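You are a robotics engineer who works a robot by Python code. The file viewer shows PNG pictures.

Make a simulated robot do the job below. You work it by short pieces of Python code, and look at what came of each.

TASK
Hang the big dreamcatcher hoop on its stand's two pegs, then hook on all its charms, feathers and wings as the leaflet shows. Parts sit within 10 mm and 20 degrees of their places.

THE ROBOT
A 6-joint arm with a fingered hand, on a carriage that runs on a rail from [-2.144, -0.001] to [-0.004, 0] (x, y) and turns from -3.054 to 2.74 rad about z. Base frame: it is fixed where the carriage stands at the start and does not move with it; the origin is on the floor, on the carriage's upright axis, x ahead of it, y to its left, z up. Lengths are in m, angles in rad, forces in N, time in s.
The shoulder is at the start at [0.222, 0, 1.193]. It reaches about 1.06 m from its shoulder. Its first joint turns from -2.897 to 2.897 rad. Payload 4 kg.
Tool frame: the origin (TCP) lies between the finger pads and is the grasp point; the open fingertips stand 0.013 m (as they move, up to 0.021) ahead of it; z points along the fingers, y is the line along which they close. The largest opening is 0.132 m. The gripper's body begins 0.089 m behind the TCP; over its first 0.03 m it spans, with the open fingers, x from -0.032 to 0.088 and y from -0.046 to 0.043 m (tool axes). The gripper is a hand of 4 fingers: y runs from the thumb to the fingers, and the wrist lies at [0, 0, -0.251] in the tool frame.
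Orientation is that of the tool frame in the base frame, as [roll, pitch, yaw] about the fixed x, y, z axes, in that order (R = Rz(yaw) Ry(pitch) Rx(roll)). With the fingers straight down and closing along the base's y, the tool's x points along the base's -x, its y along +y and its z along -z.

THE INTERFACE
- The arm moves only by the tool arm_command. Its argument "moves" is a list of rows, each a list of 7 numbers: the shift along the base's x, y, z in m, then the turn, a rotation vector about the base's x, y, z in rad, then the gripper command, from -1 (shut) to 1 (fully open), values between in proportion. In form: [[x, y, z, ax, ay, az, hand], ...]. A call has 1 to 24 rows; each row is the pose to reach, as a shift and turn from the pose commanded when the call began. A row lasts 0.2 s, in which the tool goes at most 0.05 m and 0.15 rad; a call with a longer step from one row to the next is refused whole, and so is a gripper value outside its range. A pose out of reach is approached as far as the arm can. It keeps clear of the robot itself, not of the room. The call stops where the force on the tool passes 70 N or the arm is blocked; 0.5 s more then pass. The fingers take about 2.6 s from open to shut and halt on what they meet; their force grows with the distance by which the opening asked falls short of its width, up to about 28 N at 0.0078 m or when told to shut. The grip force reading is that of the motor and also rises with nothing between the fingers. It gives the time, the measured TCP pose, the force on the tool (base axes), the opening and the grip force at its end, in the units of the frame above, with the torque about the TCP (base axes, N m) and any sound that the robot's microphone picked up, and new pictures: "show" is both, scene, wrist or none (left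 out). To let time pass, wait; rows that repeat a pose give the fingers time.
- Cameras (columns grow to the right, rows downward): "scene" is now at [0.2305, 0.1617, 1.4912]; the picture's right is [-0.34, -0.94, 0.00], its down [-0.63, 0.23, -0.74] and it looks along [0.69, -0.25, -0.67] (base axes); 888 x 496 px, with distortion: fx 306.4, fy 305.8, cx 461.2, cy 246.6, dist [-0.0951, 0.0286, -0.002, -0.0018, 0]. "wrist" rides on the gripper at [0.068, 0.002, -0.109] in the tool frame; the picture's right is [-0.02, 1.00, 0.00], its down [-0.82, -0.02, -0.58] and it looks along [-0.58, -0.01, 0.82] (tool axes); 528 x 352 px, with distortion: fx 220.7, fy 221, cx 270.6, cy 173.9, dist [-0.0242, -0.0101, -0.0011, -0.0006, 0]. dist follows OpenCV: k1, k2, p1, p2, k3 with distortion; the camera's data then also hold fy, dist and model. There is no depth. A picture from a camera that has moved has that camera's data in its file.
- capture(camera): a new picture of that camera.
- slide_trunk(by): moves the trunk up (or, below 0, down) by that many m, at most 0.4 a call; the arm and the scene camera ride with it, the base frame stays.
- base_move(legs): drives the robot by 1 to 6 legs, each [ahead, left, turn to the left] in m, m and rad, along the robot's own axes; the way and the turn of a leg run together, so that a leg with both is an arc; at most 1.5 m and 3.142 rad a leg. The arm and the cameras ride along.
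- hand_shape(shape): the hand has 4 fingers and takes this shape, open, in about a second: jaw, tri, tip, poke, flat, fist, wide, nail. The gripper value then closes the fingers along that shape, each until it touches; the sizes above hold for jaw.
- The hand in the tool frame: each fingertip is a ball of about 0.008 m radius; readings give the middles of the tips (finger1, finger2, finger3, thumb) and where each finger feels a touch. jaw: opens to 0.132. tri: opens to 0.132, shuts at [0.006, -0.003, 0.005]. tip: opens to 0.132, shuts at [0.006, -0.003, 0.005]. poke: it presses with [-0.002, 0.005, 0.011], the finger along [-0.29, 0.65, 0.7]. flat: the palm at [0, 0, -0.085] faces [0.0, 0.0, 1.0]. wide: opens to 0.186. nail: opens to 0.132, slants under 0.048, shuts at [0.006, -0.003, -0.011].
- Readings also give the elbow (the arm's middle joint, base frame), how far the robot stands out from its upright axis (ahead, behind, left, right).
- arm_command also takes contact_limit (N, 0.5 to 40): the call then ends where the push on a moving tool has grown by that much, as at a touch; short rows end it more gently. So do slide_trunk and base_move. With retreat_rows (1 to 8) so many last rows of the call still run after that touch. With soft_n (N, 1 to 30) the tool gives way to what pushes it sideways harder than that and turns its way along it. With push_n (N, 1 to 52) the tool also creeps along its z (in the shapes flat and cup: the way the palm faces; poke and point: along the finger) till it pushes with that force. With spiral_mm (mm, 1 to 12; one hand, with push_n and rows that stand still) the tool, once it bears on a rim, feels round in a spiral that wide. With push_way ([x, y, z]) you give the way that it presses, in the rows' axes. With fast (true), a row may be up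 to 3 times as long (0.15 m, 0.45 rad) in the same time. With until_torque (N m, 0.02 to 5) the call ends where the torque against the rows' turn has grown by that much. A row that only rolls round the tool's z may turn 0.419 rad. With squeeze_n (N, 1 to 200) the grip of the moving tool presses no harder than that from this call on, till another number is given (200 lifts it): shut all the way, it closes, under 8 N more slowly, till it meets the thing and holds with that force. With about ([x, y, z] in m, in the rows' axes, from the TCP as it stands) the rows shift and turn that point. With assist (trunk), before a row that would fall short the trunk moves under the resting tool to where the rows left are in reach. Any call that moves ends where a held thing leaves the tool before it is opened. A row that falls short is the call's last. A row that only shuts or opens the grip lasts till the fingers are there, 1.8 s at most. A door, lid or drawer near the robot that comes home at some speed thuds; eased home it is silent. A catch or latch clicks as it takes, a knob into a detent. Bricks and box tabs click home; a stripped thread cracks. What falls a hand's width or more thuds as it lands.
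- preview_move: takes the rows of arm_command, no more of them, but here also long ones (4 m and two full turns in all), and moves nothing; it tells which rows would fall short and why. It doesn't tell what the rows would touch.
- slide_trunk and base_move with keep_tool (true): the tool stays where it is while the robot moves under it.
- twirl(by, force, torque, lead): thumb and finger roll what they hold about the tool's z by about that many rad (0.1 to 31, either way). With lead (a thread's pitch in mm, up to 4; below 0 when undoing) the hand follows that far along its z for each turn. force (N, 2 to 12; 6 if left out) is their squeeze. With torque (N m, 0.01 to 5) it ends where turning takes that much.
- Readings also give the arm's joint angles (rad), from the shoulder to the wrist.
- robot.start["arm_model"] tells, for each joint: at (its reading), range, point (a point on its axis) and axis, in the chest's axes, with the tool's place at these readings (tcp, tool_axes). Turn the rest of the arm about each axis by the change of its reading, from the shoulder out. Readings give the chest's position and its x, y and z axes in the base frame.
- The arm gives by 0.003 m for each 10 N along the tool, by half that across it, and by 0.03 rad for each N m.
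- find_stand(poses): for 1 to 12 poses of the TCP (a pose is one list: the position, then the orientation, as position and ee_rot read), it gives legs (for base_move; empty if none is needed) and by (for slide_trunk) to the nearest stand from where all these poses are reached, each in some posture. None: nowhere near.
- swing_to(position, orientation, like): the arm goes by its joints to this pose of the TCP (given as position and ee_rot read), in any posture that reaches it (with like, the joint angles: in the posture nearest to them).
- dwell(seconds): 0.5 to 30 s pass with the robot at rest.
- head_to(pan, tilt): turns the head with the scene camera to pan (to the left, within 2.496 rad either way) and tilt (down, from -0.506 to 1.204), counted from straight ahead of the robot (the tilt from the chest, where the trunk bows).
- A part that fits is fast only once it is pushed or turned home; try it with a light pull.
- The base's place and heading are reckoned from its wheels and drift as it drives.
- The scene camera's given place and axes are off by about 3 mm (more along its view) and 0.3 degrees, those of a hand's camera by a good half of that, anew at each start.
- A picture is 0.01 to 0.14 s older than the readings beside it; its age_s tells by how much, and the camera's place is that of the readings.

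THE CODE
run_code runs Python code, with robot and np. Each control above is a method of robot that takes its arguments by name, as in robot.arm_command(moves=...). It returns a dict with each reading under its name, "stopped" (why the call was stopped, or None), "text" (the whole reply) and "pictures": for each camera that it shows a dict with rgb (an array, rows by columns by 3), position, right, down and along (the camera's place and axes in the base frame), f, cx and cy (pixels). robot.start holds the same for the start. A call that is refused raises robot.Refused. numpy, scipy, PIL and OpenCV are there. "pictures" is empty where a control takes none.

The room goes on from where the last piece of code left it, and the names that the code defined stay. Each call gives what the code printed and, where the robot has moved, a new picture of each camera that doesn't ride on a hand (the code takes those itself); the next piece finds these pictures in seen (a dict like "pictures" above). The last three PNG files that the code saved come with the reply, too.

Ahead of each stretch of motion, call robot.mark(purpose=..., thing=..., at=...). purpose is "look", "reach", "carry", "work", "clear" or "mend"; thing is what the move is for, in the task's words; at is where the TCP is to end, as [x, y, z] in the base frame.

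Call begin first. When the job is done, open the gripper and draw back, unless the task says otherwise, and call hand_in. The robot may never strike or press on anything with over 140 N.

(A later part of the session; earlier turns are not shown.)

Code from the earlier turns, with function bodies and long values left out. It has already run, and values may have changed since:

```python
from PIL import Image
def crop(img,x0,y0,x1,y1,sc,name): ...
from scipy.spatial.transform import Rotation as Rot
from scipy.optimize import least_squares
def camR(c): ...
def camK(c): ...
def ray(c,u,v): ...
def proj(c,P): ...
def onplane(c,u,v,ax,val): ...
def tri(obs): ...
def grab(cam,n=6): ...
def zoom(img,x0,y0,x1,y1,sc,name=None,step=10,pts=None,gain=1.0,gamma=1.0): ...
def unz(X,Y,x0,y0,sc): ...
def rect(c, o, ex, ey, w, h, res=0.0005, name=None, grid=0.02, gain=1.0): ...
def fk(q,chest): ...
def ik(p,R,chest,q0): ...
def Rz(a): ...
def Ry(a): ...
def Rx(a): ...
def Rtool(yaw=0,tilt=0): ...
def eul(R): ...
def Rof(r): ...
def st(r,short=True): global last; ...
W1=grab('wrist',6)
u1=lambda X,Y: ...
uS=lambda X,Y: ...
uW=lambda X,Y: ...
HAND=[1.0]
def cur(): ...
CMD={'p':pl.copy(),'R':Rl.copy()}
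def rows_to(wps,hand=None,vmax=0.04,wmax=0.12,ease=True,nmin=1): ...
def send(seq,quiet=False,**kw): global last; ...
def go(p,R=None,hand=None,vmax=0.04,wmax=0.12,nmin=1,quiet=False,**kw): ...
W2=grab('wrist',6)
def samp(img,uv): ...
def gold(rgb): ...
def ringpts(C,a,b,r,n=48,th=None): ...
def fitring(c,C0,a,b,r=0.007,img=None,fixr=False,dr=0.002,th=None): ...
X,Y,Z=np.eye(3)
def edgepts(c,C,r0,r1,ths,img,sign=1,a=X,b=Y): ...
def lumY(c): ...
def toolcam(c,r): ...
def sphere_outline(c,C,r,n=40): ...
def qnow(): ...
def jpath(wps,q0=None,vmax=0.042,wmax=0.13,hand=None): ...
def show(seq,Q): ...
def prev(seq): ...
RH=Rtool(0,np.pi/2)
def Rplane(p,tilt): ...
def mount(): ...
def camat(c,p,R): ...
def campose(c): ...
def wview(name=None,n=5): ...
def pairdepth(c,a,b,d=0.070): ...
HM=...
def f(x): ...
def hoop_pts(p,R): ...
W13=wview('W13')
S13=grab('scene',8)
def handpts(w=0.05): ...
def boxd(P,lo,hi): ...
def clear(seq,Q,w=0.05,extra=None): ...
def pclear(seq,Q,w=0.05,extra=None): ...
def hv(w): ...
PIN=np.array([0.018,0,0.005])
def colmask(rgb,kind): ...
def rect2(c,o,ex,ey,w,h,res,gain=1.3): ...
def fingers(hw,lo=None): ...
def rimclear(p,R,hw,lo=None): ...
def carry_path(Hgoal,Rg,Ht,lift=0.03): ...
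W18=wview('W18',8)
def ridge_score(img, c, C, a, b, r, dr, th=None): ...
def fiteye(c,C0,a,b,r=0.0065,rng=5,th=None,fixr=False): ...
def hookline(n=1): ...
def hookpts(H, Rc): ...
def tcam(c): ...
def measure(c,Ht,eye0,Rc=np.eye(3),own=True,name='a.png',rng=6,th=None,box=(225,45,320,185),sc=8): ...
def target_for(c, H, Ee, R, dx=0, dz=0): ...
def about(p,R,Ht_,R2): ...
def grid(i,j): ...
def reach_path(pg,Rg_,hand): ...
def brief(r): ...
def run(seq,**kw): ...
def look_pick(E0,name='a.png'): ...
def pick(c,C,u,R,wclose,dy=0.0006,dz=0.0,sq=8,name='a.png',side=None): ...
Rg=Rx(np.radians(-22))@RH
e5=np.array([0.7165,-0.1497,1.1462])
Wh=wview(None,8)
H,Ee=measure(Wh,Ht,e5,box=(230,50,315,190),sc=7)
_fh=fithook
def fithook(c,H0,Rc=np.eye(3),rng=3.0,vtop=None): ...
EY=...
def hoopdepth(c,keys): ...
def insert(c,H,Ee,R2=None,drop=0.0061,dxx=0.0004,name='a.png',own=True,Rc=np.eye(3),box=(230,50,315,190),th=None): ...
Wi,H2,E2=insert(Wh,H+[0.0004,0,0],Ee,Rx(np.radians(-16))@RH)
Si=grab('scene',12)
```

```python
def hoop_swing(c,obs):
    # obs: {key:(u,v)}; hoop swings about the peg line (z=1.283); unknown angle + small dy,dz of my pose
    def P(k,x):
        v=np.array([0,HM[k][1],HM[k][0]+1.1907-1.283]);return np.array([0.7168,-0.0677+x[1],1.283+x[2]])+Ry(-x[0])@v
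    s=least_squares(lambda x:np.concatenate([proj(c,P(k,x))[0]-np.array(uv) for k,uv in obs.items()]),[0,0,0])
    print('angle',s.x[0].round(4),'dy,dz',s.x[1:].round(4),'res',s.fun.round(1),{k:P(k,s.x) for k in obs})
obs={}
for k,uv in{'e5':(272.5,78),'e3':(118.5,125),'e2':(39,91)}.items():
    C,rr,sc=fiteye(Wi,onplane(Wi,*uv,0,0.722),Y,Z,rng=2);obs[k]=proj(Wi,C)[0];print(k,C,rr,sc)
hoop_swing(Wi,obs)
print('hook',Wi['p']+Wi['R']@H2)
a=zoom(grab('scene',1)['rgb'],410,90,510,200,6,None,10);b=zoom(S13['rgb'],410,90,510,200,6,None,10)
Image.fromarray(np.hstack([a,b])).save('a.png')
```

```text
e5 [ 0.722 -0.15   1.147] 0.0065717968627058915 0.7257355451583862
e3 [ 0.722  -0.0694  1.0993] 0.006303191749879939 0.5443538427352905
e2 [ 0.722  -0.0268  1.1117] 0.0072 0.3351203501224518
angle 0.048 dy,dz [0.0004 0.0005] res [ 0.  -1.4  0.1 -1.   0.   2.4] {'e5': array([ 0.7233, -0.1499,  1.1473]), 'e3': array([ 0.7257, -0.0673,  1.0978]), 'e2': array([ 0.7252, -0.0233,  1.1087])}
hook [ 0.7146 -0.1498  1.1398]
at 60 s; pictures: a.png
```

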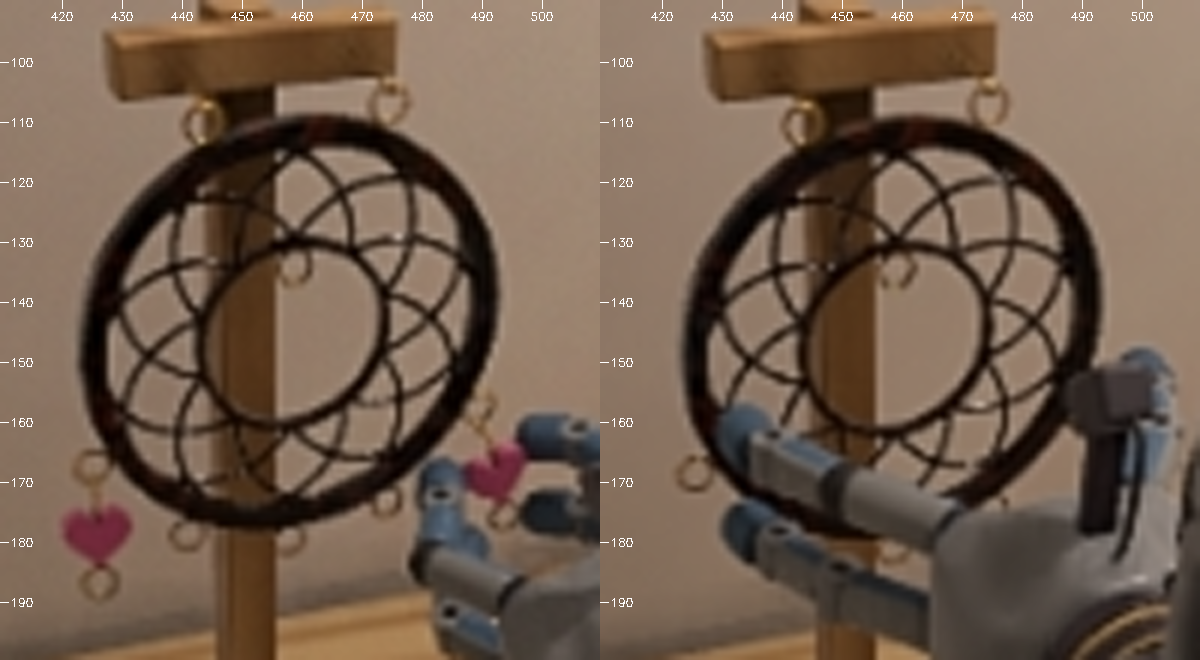

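```python
robot.mark(purpose='mend',thing='pink heart charm',at=(e5-[0,0,0.0065]-Rg@H2).tolist())
pt=EY['e5']+[-0.0115,0,0.001]-Rg@H2
p0=CMD['p'].copy();R0=CMD['R'].copy();h=HAND[0]
seq=[(p0+[-0.002,0,0],R0,h),(p0+[-0.005,0,0],R0,h),(p0+[-0.008,0,0.001],R0,h),((p0+[-0.011,0,0]+pt)/2,Rx(np.radians(-19))@RH,h),(pt,Rg,h),(pt,Rg,h)]
r=run(seq)
Wh=wview(None,8)
H,Ee=measure(Wh,H2,EY['e5'],box=(230,50,315,190),sc=7)
print(Wh['p_cam'],Wh['p_read'],Wh['p_cmd']);hoopdepth(Wh,['e5','e3','e2'])
```

```text
t 61.9 stop None p [0.7011, -0.1649, 1.1125] err [ 0.1 -1.4 -1.1] F [0.2, -0.3, 0.5] w 0.0226 gf 3.5 touch [[0.016, 0.0141, 0.0052], None, None, [0.0159, -0.0141, 0.0046]] ch [0.0705, 0.0005, 1.1928] []
  top px [268.2  92.3]
hook [ 0.0354 -0.0001  0.004 ] dH mm [-0.8 -0.1  0. ] scores 0.54 0.27
own eye [-0.0092  0.0013  0.004 ] 0.0065 0.53 len 0.0446
target eye [ 0.7165 -0.1505  1.1465] 0.0067 0.52 shift mm [ 0.  -0.6  0.3]
eye-hook mm [11.8  0.7  1.4]
[ 0.7006 -0.1644  1.1121] [ 0.7011 -0.1649  1.1125] [ 0.701  -0.1635  1.1136]
   e5 [ 0.7165 -0.1505  1.1465] 0.0067 0.52
   e3 [ 0.7165 -0.069   1.0979] 0.0063 0.53
   e2 [ 0.7165 -0.0255  1.1084] 0.0064 0.5
  scale 1.0131 plane x 0.7181
at 62 s; pictures: scene, a.png
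```

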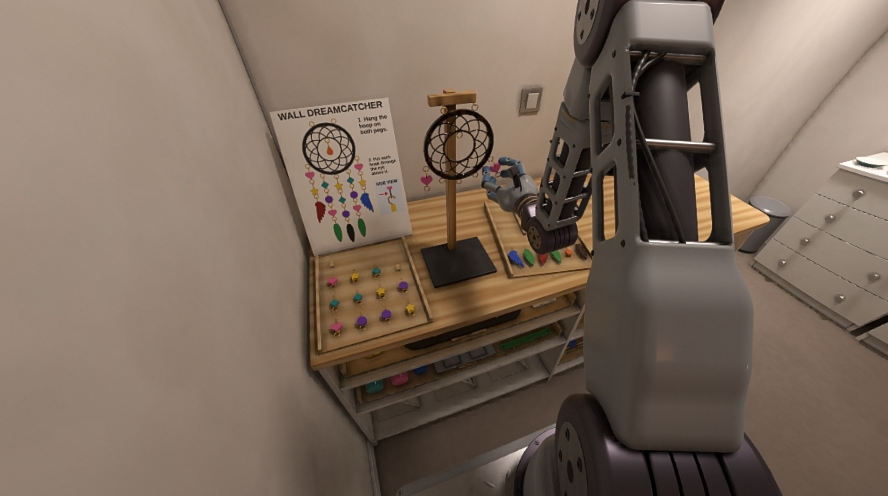

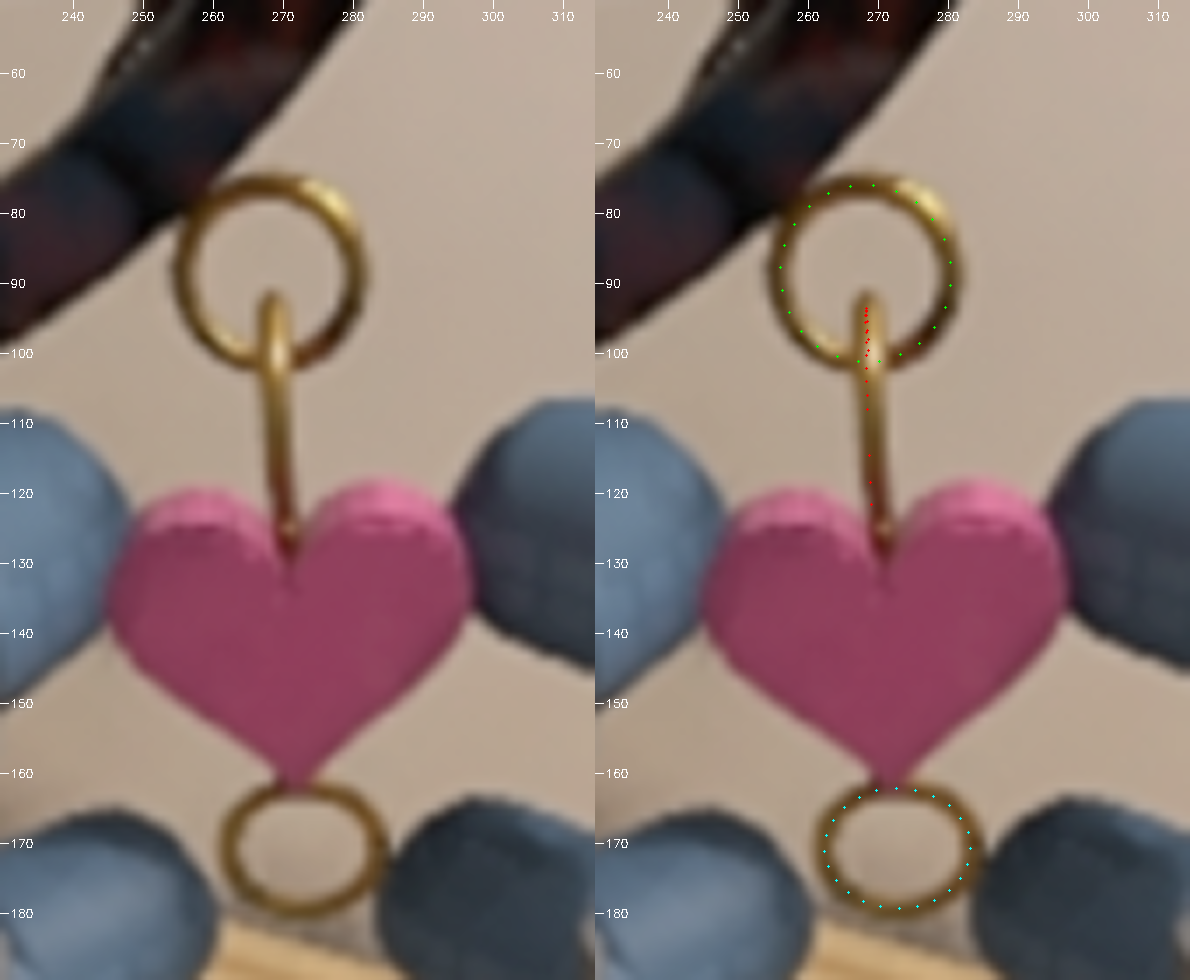

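```python
def insert(c,H,Ee,R2=None,drop=0.0058,xe=None,up=0.0008,deep=0.002,name='a.png',own=True,Rc=np.eye(3),box=(230,50,315,190),th=None,wt=0.3):
    R=CMD['R'].copy();h=HAND[0];p0=CMD['p'].copy()
    if xe is not None: Ee=onplane(c,*proj(c,Ee)[0],0,xe)
    pt=Ee-R@H-wt*(c['p']-c['p_cmd'])+[0,0,0.0002]
    gap=pt[0]-p0[0];seq=[]
    xs=[x for x in(-0.016,-0.0095) if x>-gap+0.001] or [-gap+0.0005]
    for x in xs: seq.append((pt+[x,0,up],R,h))
    seq+=[(pt+[-0.0055,0,up],R,h),(pt+[-0.0015,0,up*0.7],R,h),(pt+[deep,0,-0.0002],R,h),(pt+[deep,0,-0.0015],R,h)]
    R2=R if R2 is None else R2
    for a,dd in((0.5,0.7),(1.0,0.3)):
        Ra=Rot.from_rotvec(a*Rot.from_matrix(R2@R.T).as_rotvec()).as_matrix()@R
        seq.append((about(pt,R,H+0.002*Rc[:,0],Ra)+[deep*dd,0,-0.0015-(drop-0.0015)*a],Ra,h))
    r=run(seq)
    c2=wview(None,6)
    H2,E2=measure(c2,H,Ee,Rc=Rc,own=own,name=name,box=box,sc=7,rng=4,th=th)
    return c2,H2,E2
robot.mark(purpose='carry',thing='pink heart charm',at=(e5-[0,0,0.0065]-Rg@H).tolist())
Wi,H2,E2=insert(Wh,H,Ee,Rx(np.radians(-16))@RH,xe=0.7178)
print(Wi['p_cam'],Wi['p_read'],Wi['p_cmd']);hoopdepth(Wi,['e5','e3','e2'])
```

```text
t 63.8 stop None p [0.7149, -0.1608, 1.1073] err [ 0.5 -0.8  0.4] F [0.1, 0.1, 0.3] w 0.0224 gf 3.1 touch [[0.0162, 0.0141, 0.0058], None, None, [0.0155, -0.0141, 0.0046]] ch [0.0705, 0.0005, 1.1929] []
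  top px [268.6  93. ]
hook [0.035  0.0001 0.004 ] dH mm [-0.4  0.2  0. ] scores 0.55 0.22
own eye [-0.0092  0.0014  0.004 ] 0.0064 0.57 len 0.0443
target eye [ 0.7178 -0.1505  1.1465] 0.0066 0.71 shift mm [0.  0.1 0.3]
eye-hook mm [-0.9  0.5  5.8]
[ 0.7146 -0.1603  1.1066] [ 0.7149 -0.1608  1.1073] [ 0.7144 -0.16    1.1069]
   e5 [ 0.7165 -0.1504  1.1468] 0.0065 0.71
   e3 [ 0.7165 -0.07    1.0989] 0.0062 0.5
   e2 [ 0.7165 -0.0274  1.1096] 0.0061 0.45
  scale 1.0297 plane x 0.7198
at 64 s; pictures: scene, a.png
```

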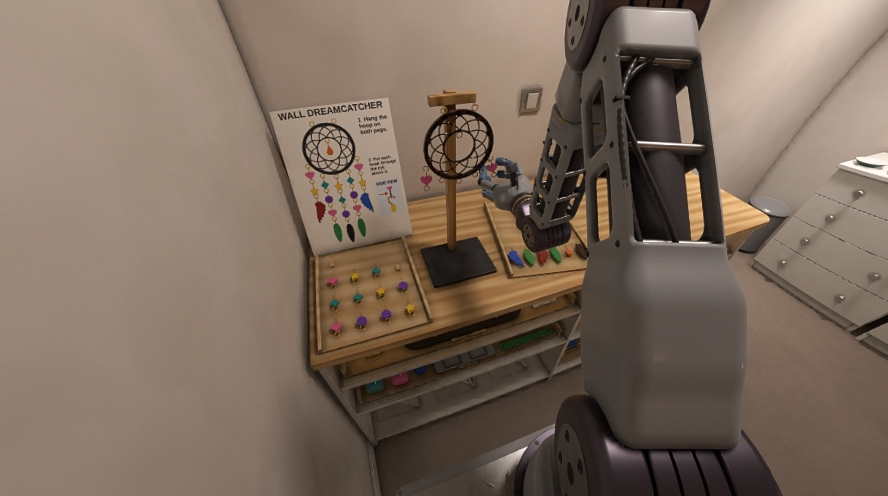

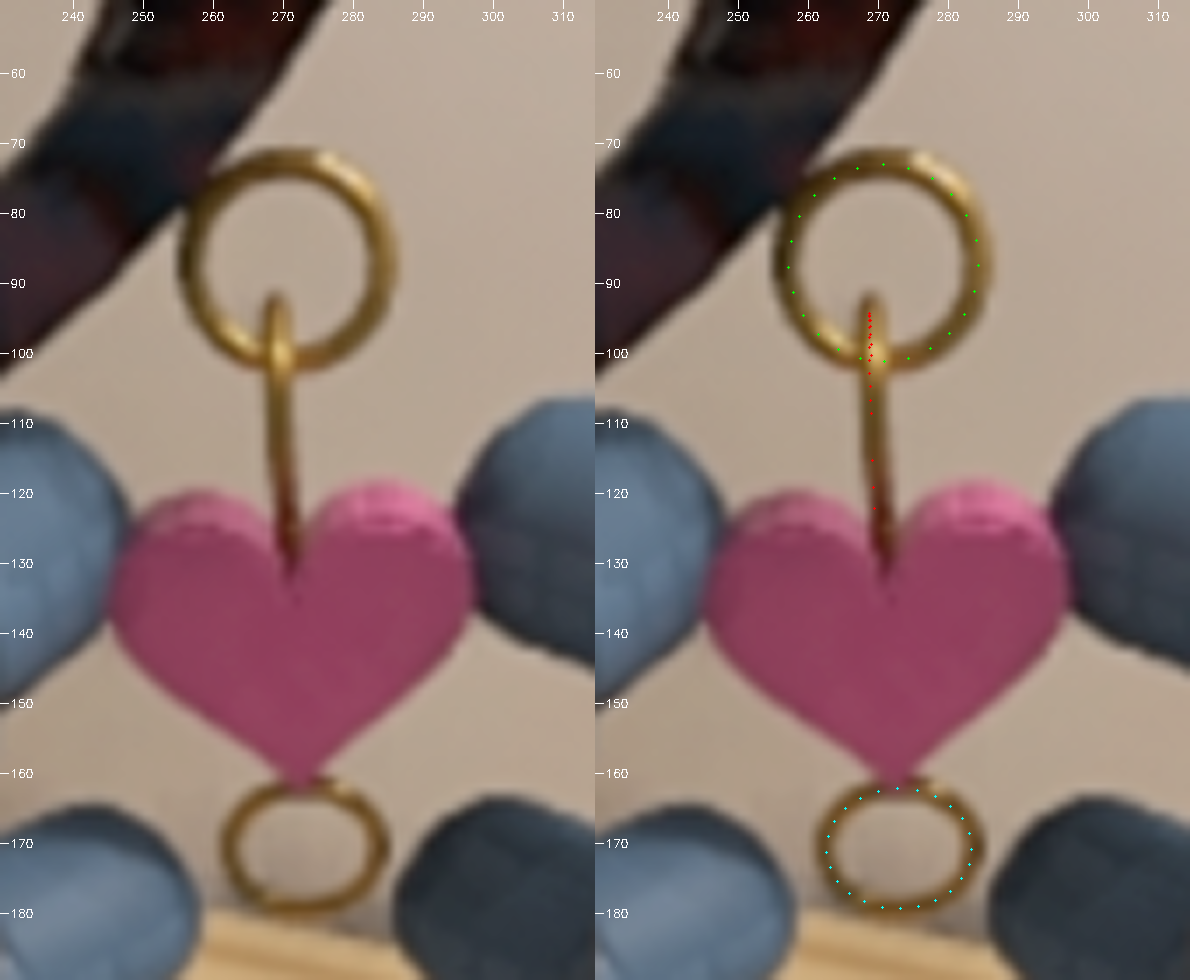

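```python
def release(thing,wopen,back=0.036,name='a.png',dy=0.0):
    p1=CMD['p'].copy();R=CMD['R'].copy();b=-R[:,2]*0.5-X*0.5;b/=np.linalg.norm(b)
    robot.mark(purpose='clear',thing=thing,at=(p1+back*b).tolist())
    seq=[(p1,R,hv(wopen))]+[(p1+b*back*a+[0,dy*a,0],R,hv(wopen)) for a in(0.1,0.32,0.66,1.0)]
    r=run(seq)
    c=wview(None,3)
    if name: zoom(c['rgb'],60,0,480,260,3,name,50,gamma=0.8)
    return c
Wr=release('pink heart charm',0.035)
```

```text
t 66.2 stop None p [0.6788, -0.1604, 1.1072] err [ 0.4 -0.4  0.3] F [0.4, 0.8, 0.3] w 0.0338 gf 0.0 touch None ch [0.0706, 0.0005, 1.1928] []
at 66 s; pictures: scene, a.png
```

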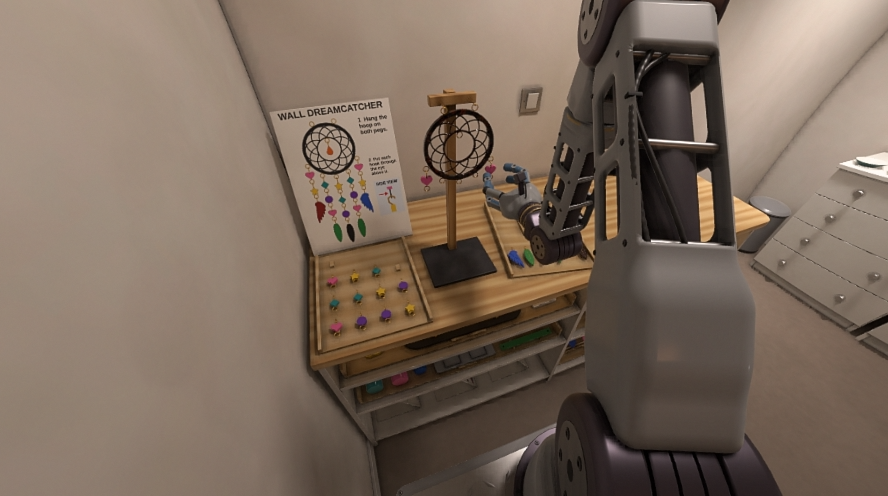

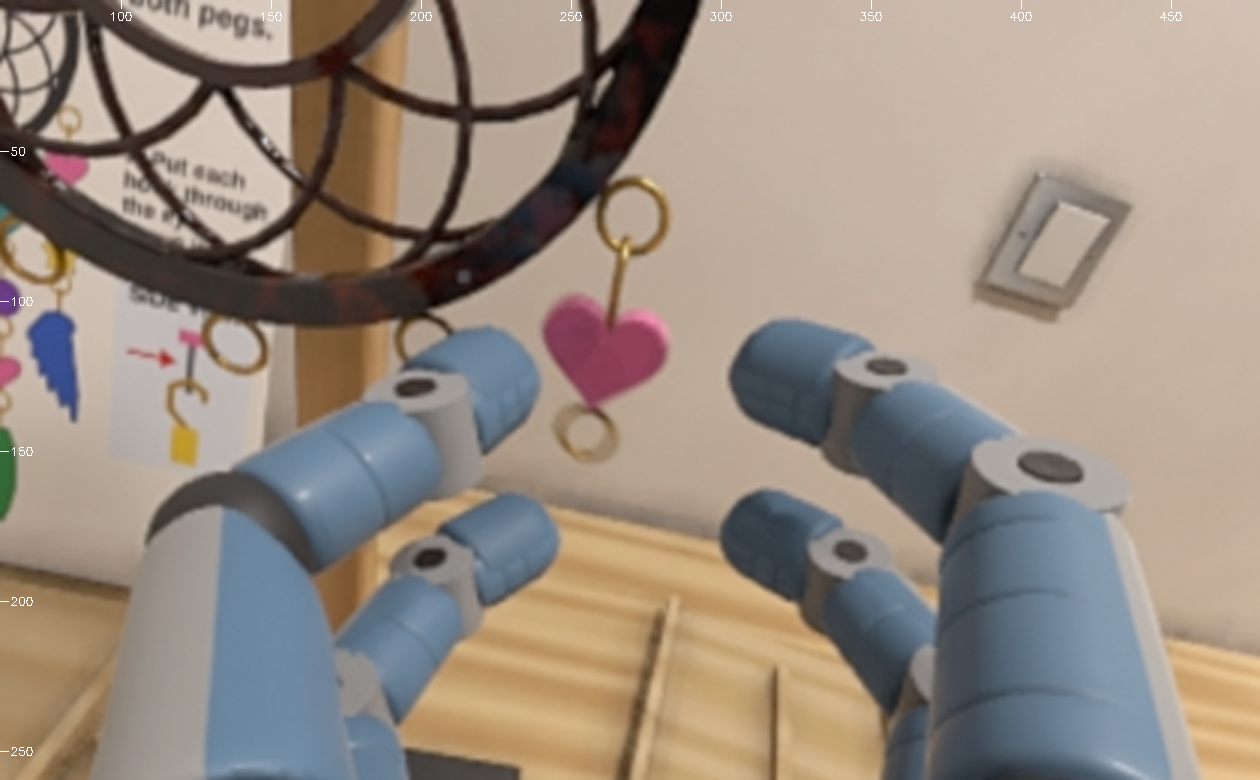

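```python
ex=Rz(-0.2)@(-Y);ey=Rz(-0.2)@(-X)
o=np.array([0.655,-0.345,0.823])-0.165*ex-0.075*ey
a=rect2(W1,o,ex,ey,0.33,0.13,0.00024);b=rect2(W2,o,ex,ey,0.33,0.13,0.00024)
Image.fromarray(np.vstack([a,b])).save('a.png');print(o,ex,ey)
```

```text
[ 0.7613 -0.1982  0.823 ] [-0.1987 -0.9801  0.    ] [-0.9801  0.1987  0.    ]
at 66 s; pictures: a.png
```

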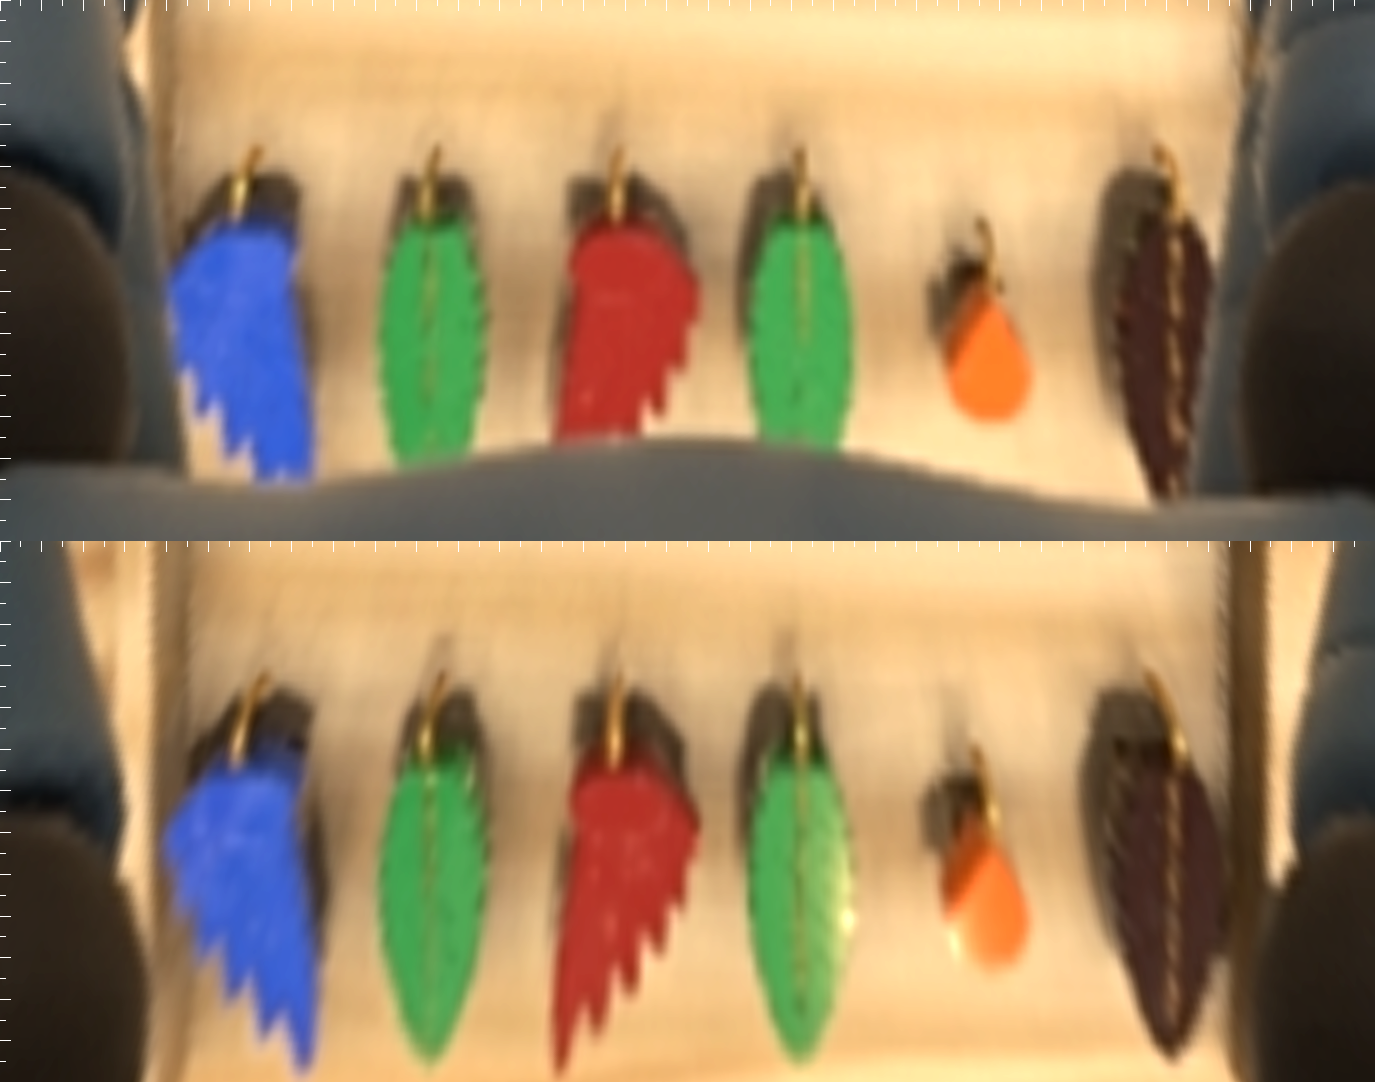

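```python
RT=Rtool(-0.2,0)
pd=np.array([0.6267,-0.4129,0.8205])
robot.mark(purpose='reach',thing='orange drop charm',at=(pd-RT@PIN).tolist())
seq,Q=reach_path(pd+[0,0,0.028]-RT@PIN,RT,hv(0.025));pclear(seq,Q,0.036);t=prev(seq);print(len(seq),t[:30])
if t.startswith('every'):
    r=run(seq);print(r['fingertips'])
    Wd=wview('Wd',12);print(Wd['p_cam'],Wd['p_read'],Wd['p_cmd'])
    zoom(Wd['rgb'],0,0,528,352,2.4,'a.png',50,gamma=0.8)
    o2=pd*[1,1,0]+[0,0,0.823]-0.13*ex-0.07*ey
    Image.fromarray(rect2(Wd,o2,ex,ey,0.23,0.125,0.00017)).save('b.png')
```

```text
dream [15, 11, 14, 31, 46, 60, 73, 81, 88, 98, 112, 130, 147, 163, 186, 191, 188]
   table [228, 231, 224, 210, 194, 177, 159, 143, 128, 114, 102, 92, 83, 75, 61, 29, 14]
17 every row is in reach
fingerti
t 70.7 stop None p [0.6097, -0.4081, 0.8527] err [ 0.6  1.2 -0.8] F [0.0, 0.9, -0.9] w 0.0241 gf 0.1 touch None ch [0.0706, 0.0005, 1.1928] []
[[0.0175, 0.0202, 0.0041], [-0.0178, 0.0198, 0.0054], [-0.0184, -0.0196, 0.0051], [0.0186, -0.0199, 0.0046]]
[ 0.6092 -0.4097  0.8517] [ 0.6097 -0.4081  0.8527] [ 0.6091 -0.4093  0.8535]
at 71 s; pictures: scene, a.png, b.png
```

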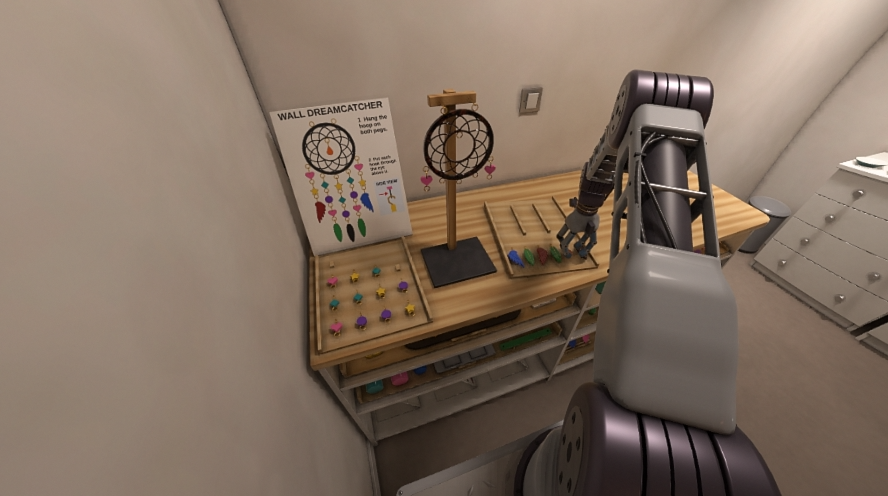

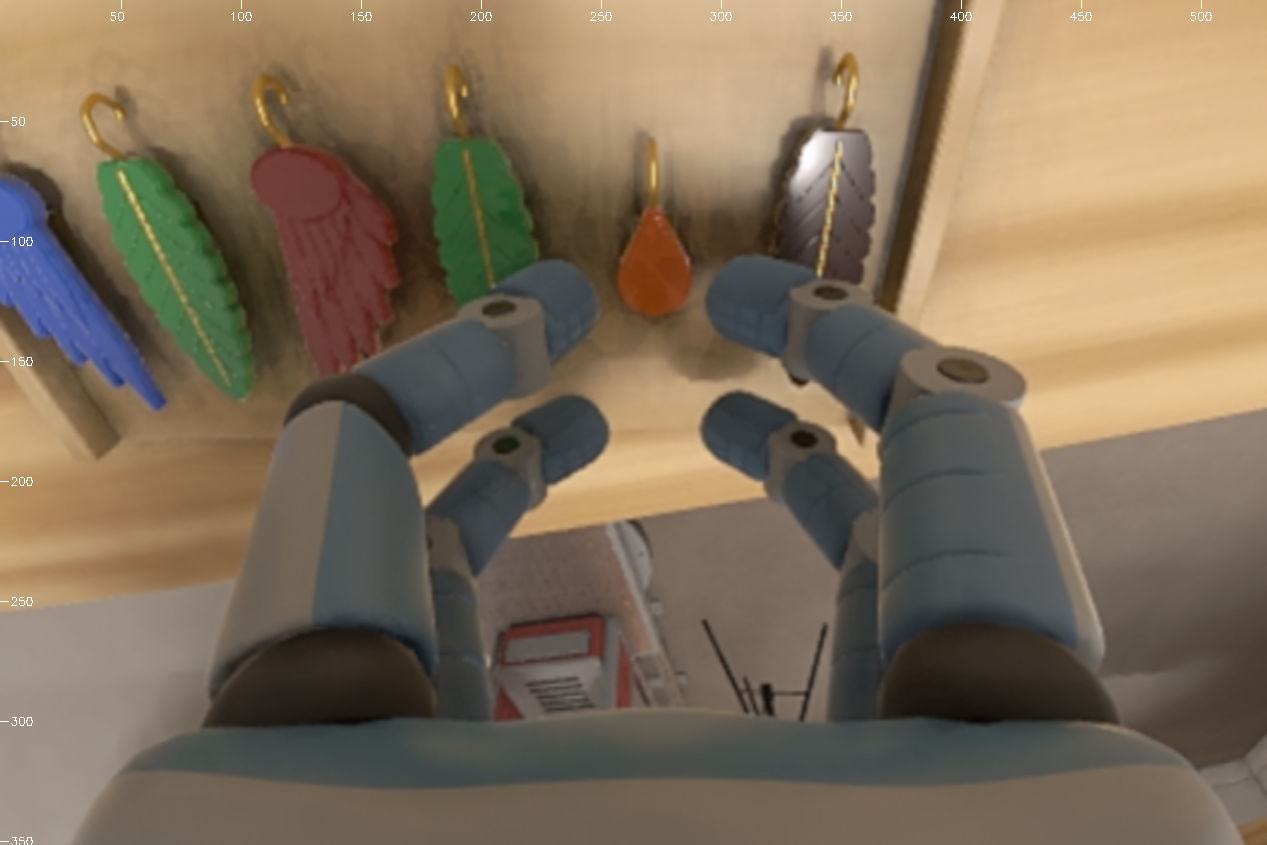

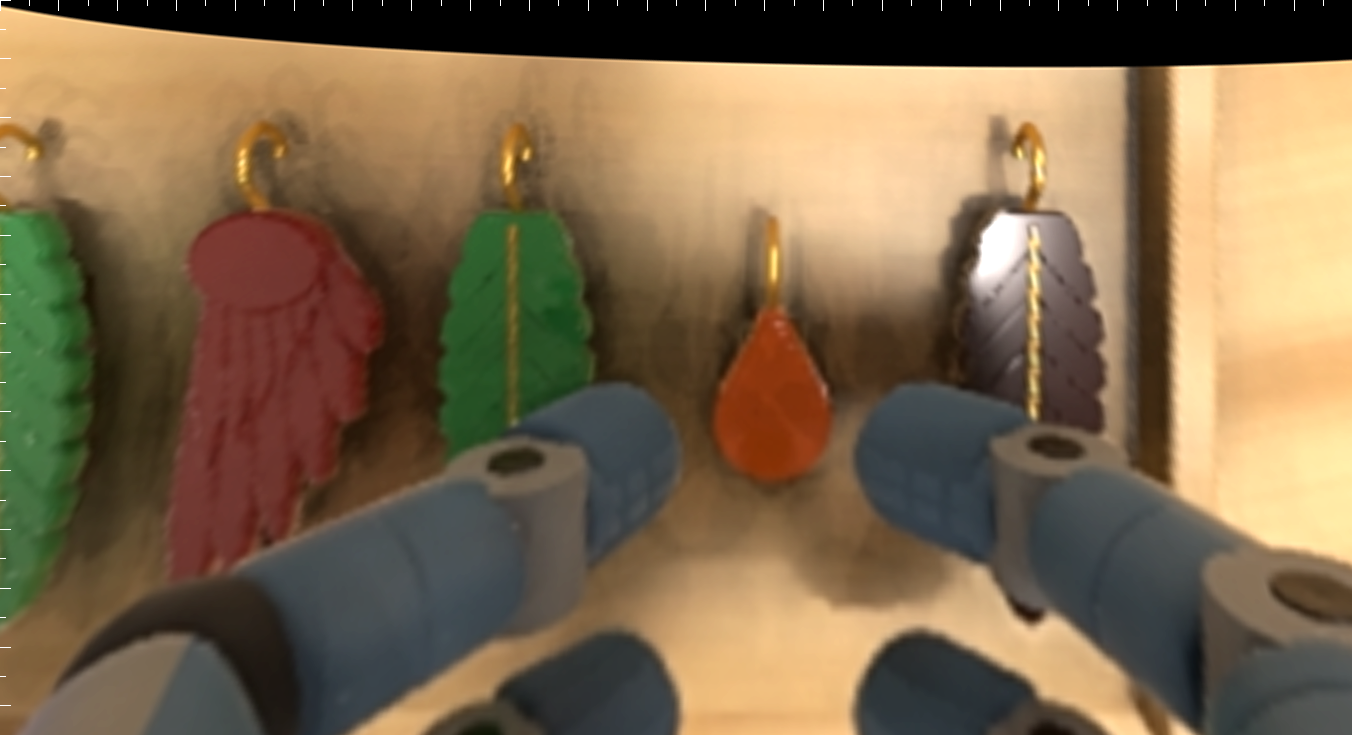

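```python
Cd=o2+772*0.00017*ex+413*0.00017*ey;Cd=onplane(Wd,*proj(Wd,Cd)[0],2,0.8222);Cd[2]=0.8210;print(Cd)
Wg=pick(Wd,Cd,0.0,RT,0.0,dy=0.0006,sq=7,name='b.png')
H,_=measure(Wg,np.array([0.018+0.0306,0.0006,0.007]),None,own=False,name='a.png',box=(225,40,320,170),sc=7)
```

```text
[ 0.626 -0.414  0.821]
t 72.0 stop None p [0.6076, -0.4094, 0.8268] err [-0.7  0.7  0.2] F [0.6, -0.1, -0.1] w 0.0241 gf 0.0 touch None ch [0.0705, 0.0005, 1.1929] []
t 73.1 stop None p [0.6079, -0.4095, 0.8271] err [-0.4  0.6  0.5] F [0.7, -0.6, -0.1] w 0.0094 gf 2.2 touch [[0.0166, 0.0097, 0.006], None, None, [0.0171, -0.0091, 0.0057]] ch [0.0705, 0.0005, 1.1928] []
[[0.0171, 0.017, 0.0064], [-0.0177, 0.0079, 0.0067], [-0.0179, -0.0079, 0.0046], [0.0186, -0.0165, 0.0059]]
  top px [270.1  64.6]
hook [0.0477 0.0012 0.007 ] dH mm [-0.9  0.6  0. ] scores 0.75 0.39
at 73 s; pictures: scene, b.png, a.png
```

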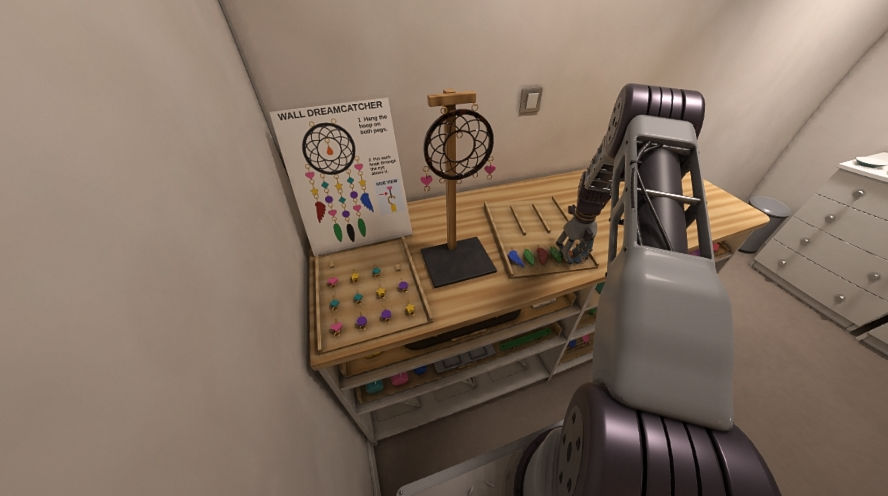

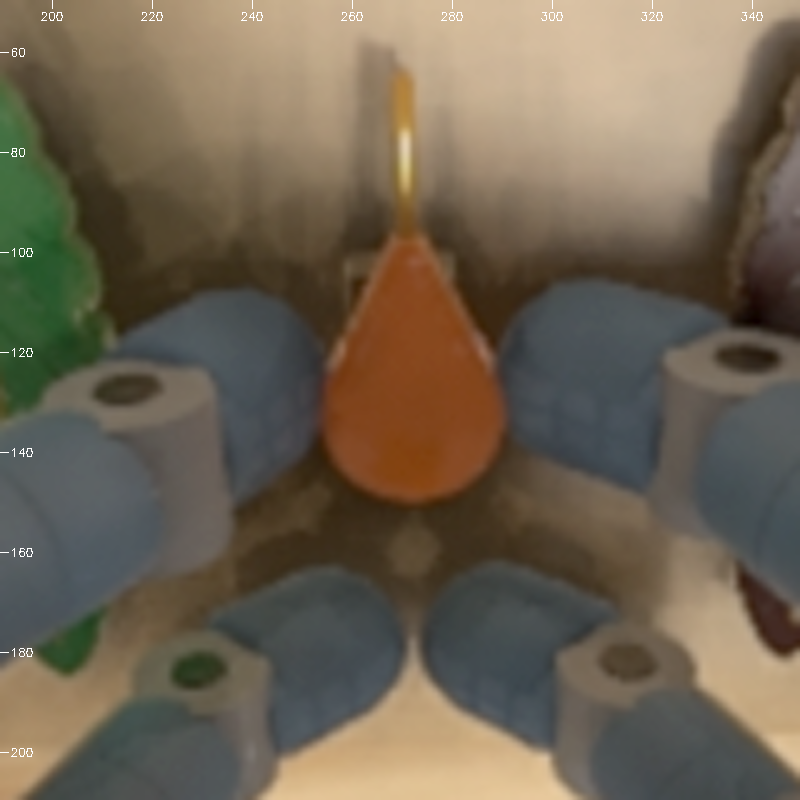

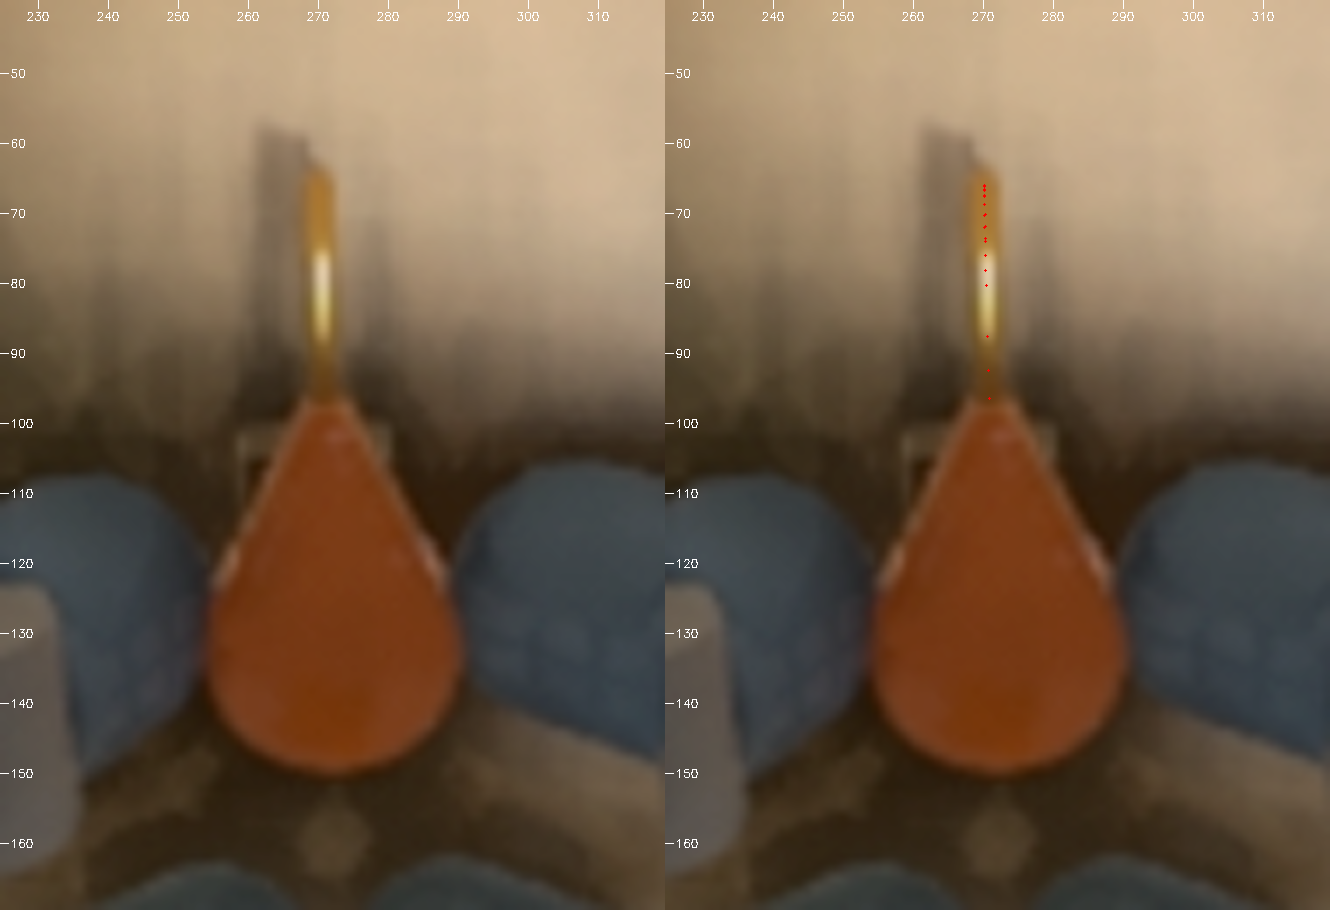

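```python
Ht=np.array([0.0477,0.0012,0.0078])
Rg=Rtool(0,np.pi/2-0.27)
ec=np.array([0.7165,-0.068,1.2191])
for d in([0.002,0,0],[0.0005,0,-0.006]): print(rimclear(ec+d-Rg@Ht-[0.0015,0,0],Rg,0.017,0.008),rimclear(ec+d-Rg@Ht-[0.0015,0,0],Rg,0.0215,0.0215))
robot.mark(purpose='carry',thing='orange drop charm',at=(ec-[0,0,0.0065]-Rg@Ht).tolist())
seq,Q=carry_path(ec-0.017*Rg[:,2],Rg,Ht);pclear(seq,Q,0.02,np.array([[0.048,0,0.008,0.006]]));t=prev(seq);print(len(seq),t[:30])
if t.startswith('every'):
    r=run(seq);print(r['fingertips'])
    Wh=wview(None,8)
    H,Ee=measure(Wh,Ht,ec,own=False,box=(225,25,320,165),sc=7)
    print(Wh['p_cam'],Wh['p_read'],Wh['p_cmd'])
```

```text
(np.float64(4.8), np.float64(47.1)) (np.float64(4.2), np.float64(40.9))
(np.float64(6.2), np.float64(42.1)) (np.float64(5.0), np.float64(36.5))
   dream [189, 186, 168, 147, 131, 109, 92, 80, 67, 49, 36, 32, 28, 12, 3]
   stand [225, 218, 201, 185, 173, 168, 171, 168, 141, 121, 111, 90, 66, 47, 40]
   table [3, 39, 68, 85, 101, 119, 141, 170, 203, 234, 262, 287, 306, 320, 326]
15 every row is in reach
fingerti
t 76.6 stop None p [0.6822, -0.0655, 1.1798] err [2.3 1.3 0.1] F [-0.2, 0.0, 0.3] w 0.0093 gf 6.8 touch [[0.0167, 0.0109, 0.0048], None, None, [0.0166, -0.0092, 0.0052]] ch [0.0705, 0.0004, 1.1929] []
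[[0.0183, 0.0159, 0.0052], [-0.018, 0.0058, 0.0044], [-0.0186, -0.0061, 0.0045], [0.0183, -0.0144, 0.0046]]
  top px [270.1  55. ]
hook [0.0517 0.0013 0.0078] dH mm [4.  0.1 0. ] scores 0.17 0.38
target eye [ 0.7165 -0.0683  1.2177] 0.0062 0.38 shift mm [ 0.  -0.3 -1.4]
eye-hook mm [13.6 -1.7 -9.7]
[ 0.6813 -0.0647  1.1794] [ 0.6822 -0.0655  1.1798] [ 0.6799 -0.0668  1.1797]
at 77 s; pictures: scene, a.png
```

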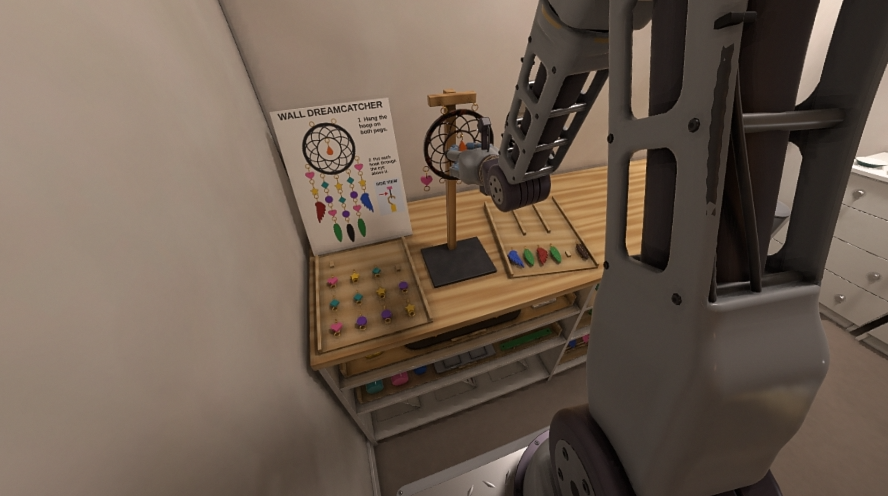

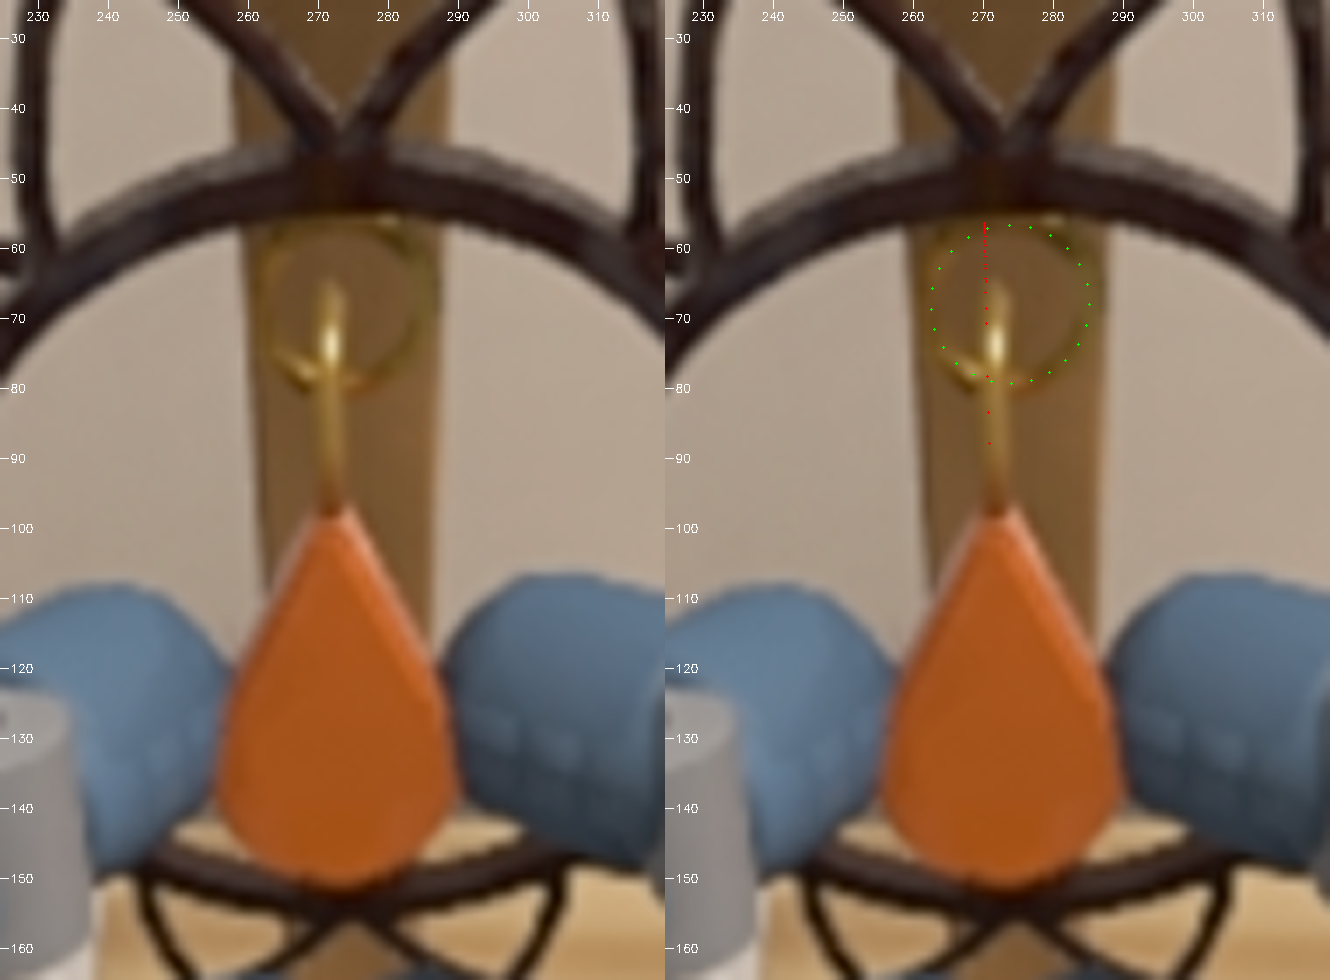

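```python
def hook_px(c,u,v,z,Rc=np.eye(3)):
    T=tcam(c);Pt=onplane(T,u,v,2,z);d=Pt-T['position'];d/=np.linalg.norm(d);cs=np.sqrt(1-(d@Rc[:,0])**2)
    return Pt-(0.0063/cs-0.0032)*Rc[:,0]
def overlay(c,H,Ee,name='a.png',box=(225,25,320,165),sc=7,Rc=np.eye(3)):
    pts=[(*q,(255,0,0)) for q in proj(tcam(c),hookpts(H,Rc))]+[(*q,(0,255,0)) for q in proj(c,ringpts(Ee,Y,Z,0.0065,24))]
    Image.fromarray(np.hstack([zoom(c['rgb'],*box,sc,None,10,gamma=0.8,gain=1.15),zoom(c['rgb'],*box,sc,None,10,pts=pts,gamma=0.8,gain=1.15)])).save(name)
def insert2(c,H,Ee,a,v,drop=0.0058,up=0.0007,deep=0.002,wt=0.3,R2=None):
    R=CMD['R'].copy();h=HAND[0];p0=CMD['p'].copy();R2=R if R2 is None else R2
    pt=Ee-R@H-wt*(c['p']-c['p_cmd'])+[0,0,0.0002];ex_=-0.0065*a[2]
    gap=(pt-p0)@a
    xs=[x for x in(-0.016,-0.0095) if x>-gap+0.001] or [-gap+0.0005]
    seq=[(pt+a*x+v*up,R,h) for x in xs]
    seq+=[(pt+a*x+v*z,R,h) for x,z in[(-0.0055,up),(-0.0015+ex_*0.5,up*0.7),(deep+ex_,-0.0002),(deep+ex_,-0.0015)]]
    for k,dd in((0.5,0.7),(1.0,0.3)):
        Ra=Rot.from_rotvec(k*Rot.from_matrix(R2@R.T).as_rotvec()).as_matrix()@R
        seq.append((about(pt,R,H+[0.002,0,0],Ra)+a*(deep*dd+ex_)-v*(0.0015+(drop-0.0015)*k),Ra,h))
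    r=run(seq);return wview(None,8)
H=hook_px(Wh,271.9,64.3,0.0078);print(H)
Ee=np.array([0.7165,-0.0683,1.2182])
Wi=insert2(Wh,H,Ee,Rg[:,2],Rg[:,0],drop=0.0056,deep=0.0017)
overlay(Wi,H,Ee);print(Wi['p_cam'],Wi['p_read'],Wi['p_cmd'],'H world',Wi['p']+Wi['R']@H)
Si=grab('scene',10);zoom(Si['rgb'],430,105,500,175,12,'b.png',10,gamma=0.8)
```

```text
[0.0472 0.0021 0.0078]
t 78.5 stop None p [0.6953, -0.0657, 1.1698] err [-1.2  1.1  0.8] F [0.3, 0.5, 0.5] w 0.0093 gf 7.3 touch [[0.0169, 0.0103, 0.0047], None, None, [0.0169, -0.0089, 0.0052]] ch [0.0705, 0.0005, 1.1928] []
[ 0.6965 -0.0663  1.1689] [ 0.6953 -0.0657  1.1698] [ 0.6965 -0.0668  1.169 ] H world [ 0.7158 -0.0682  1.2129]
at 78 s; pictures: scene, a.png, b.png
```

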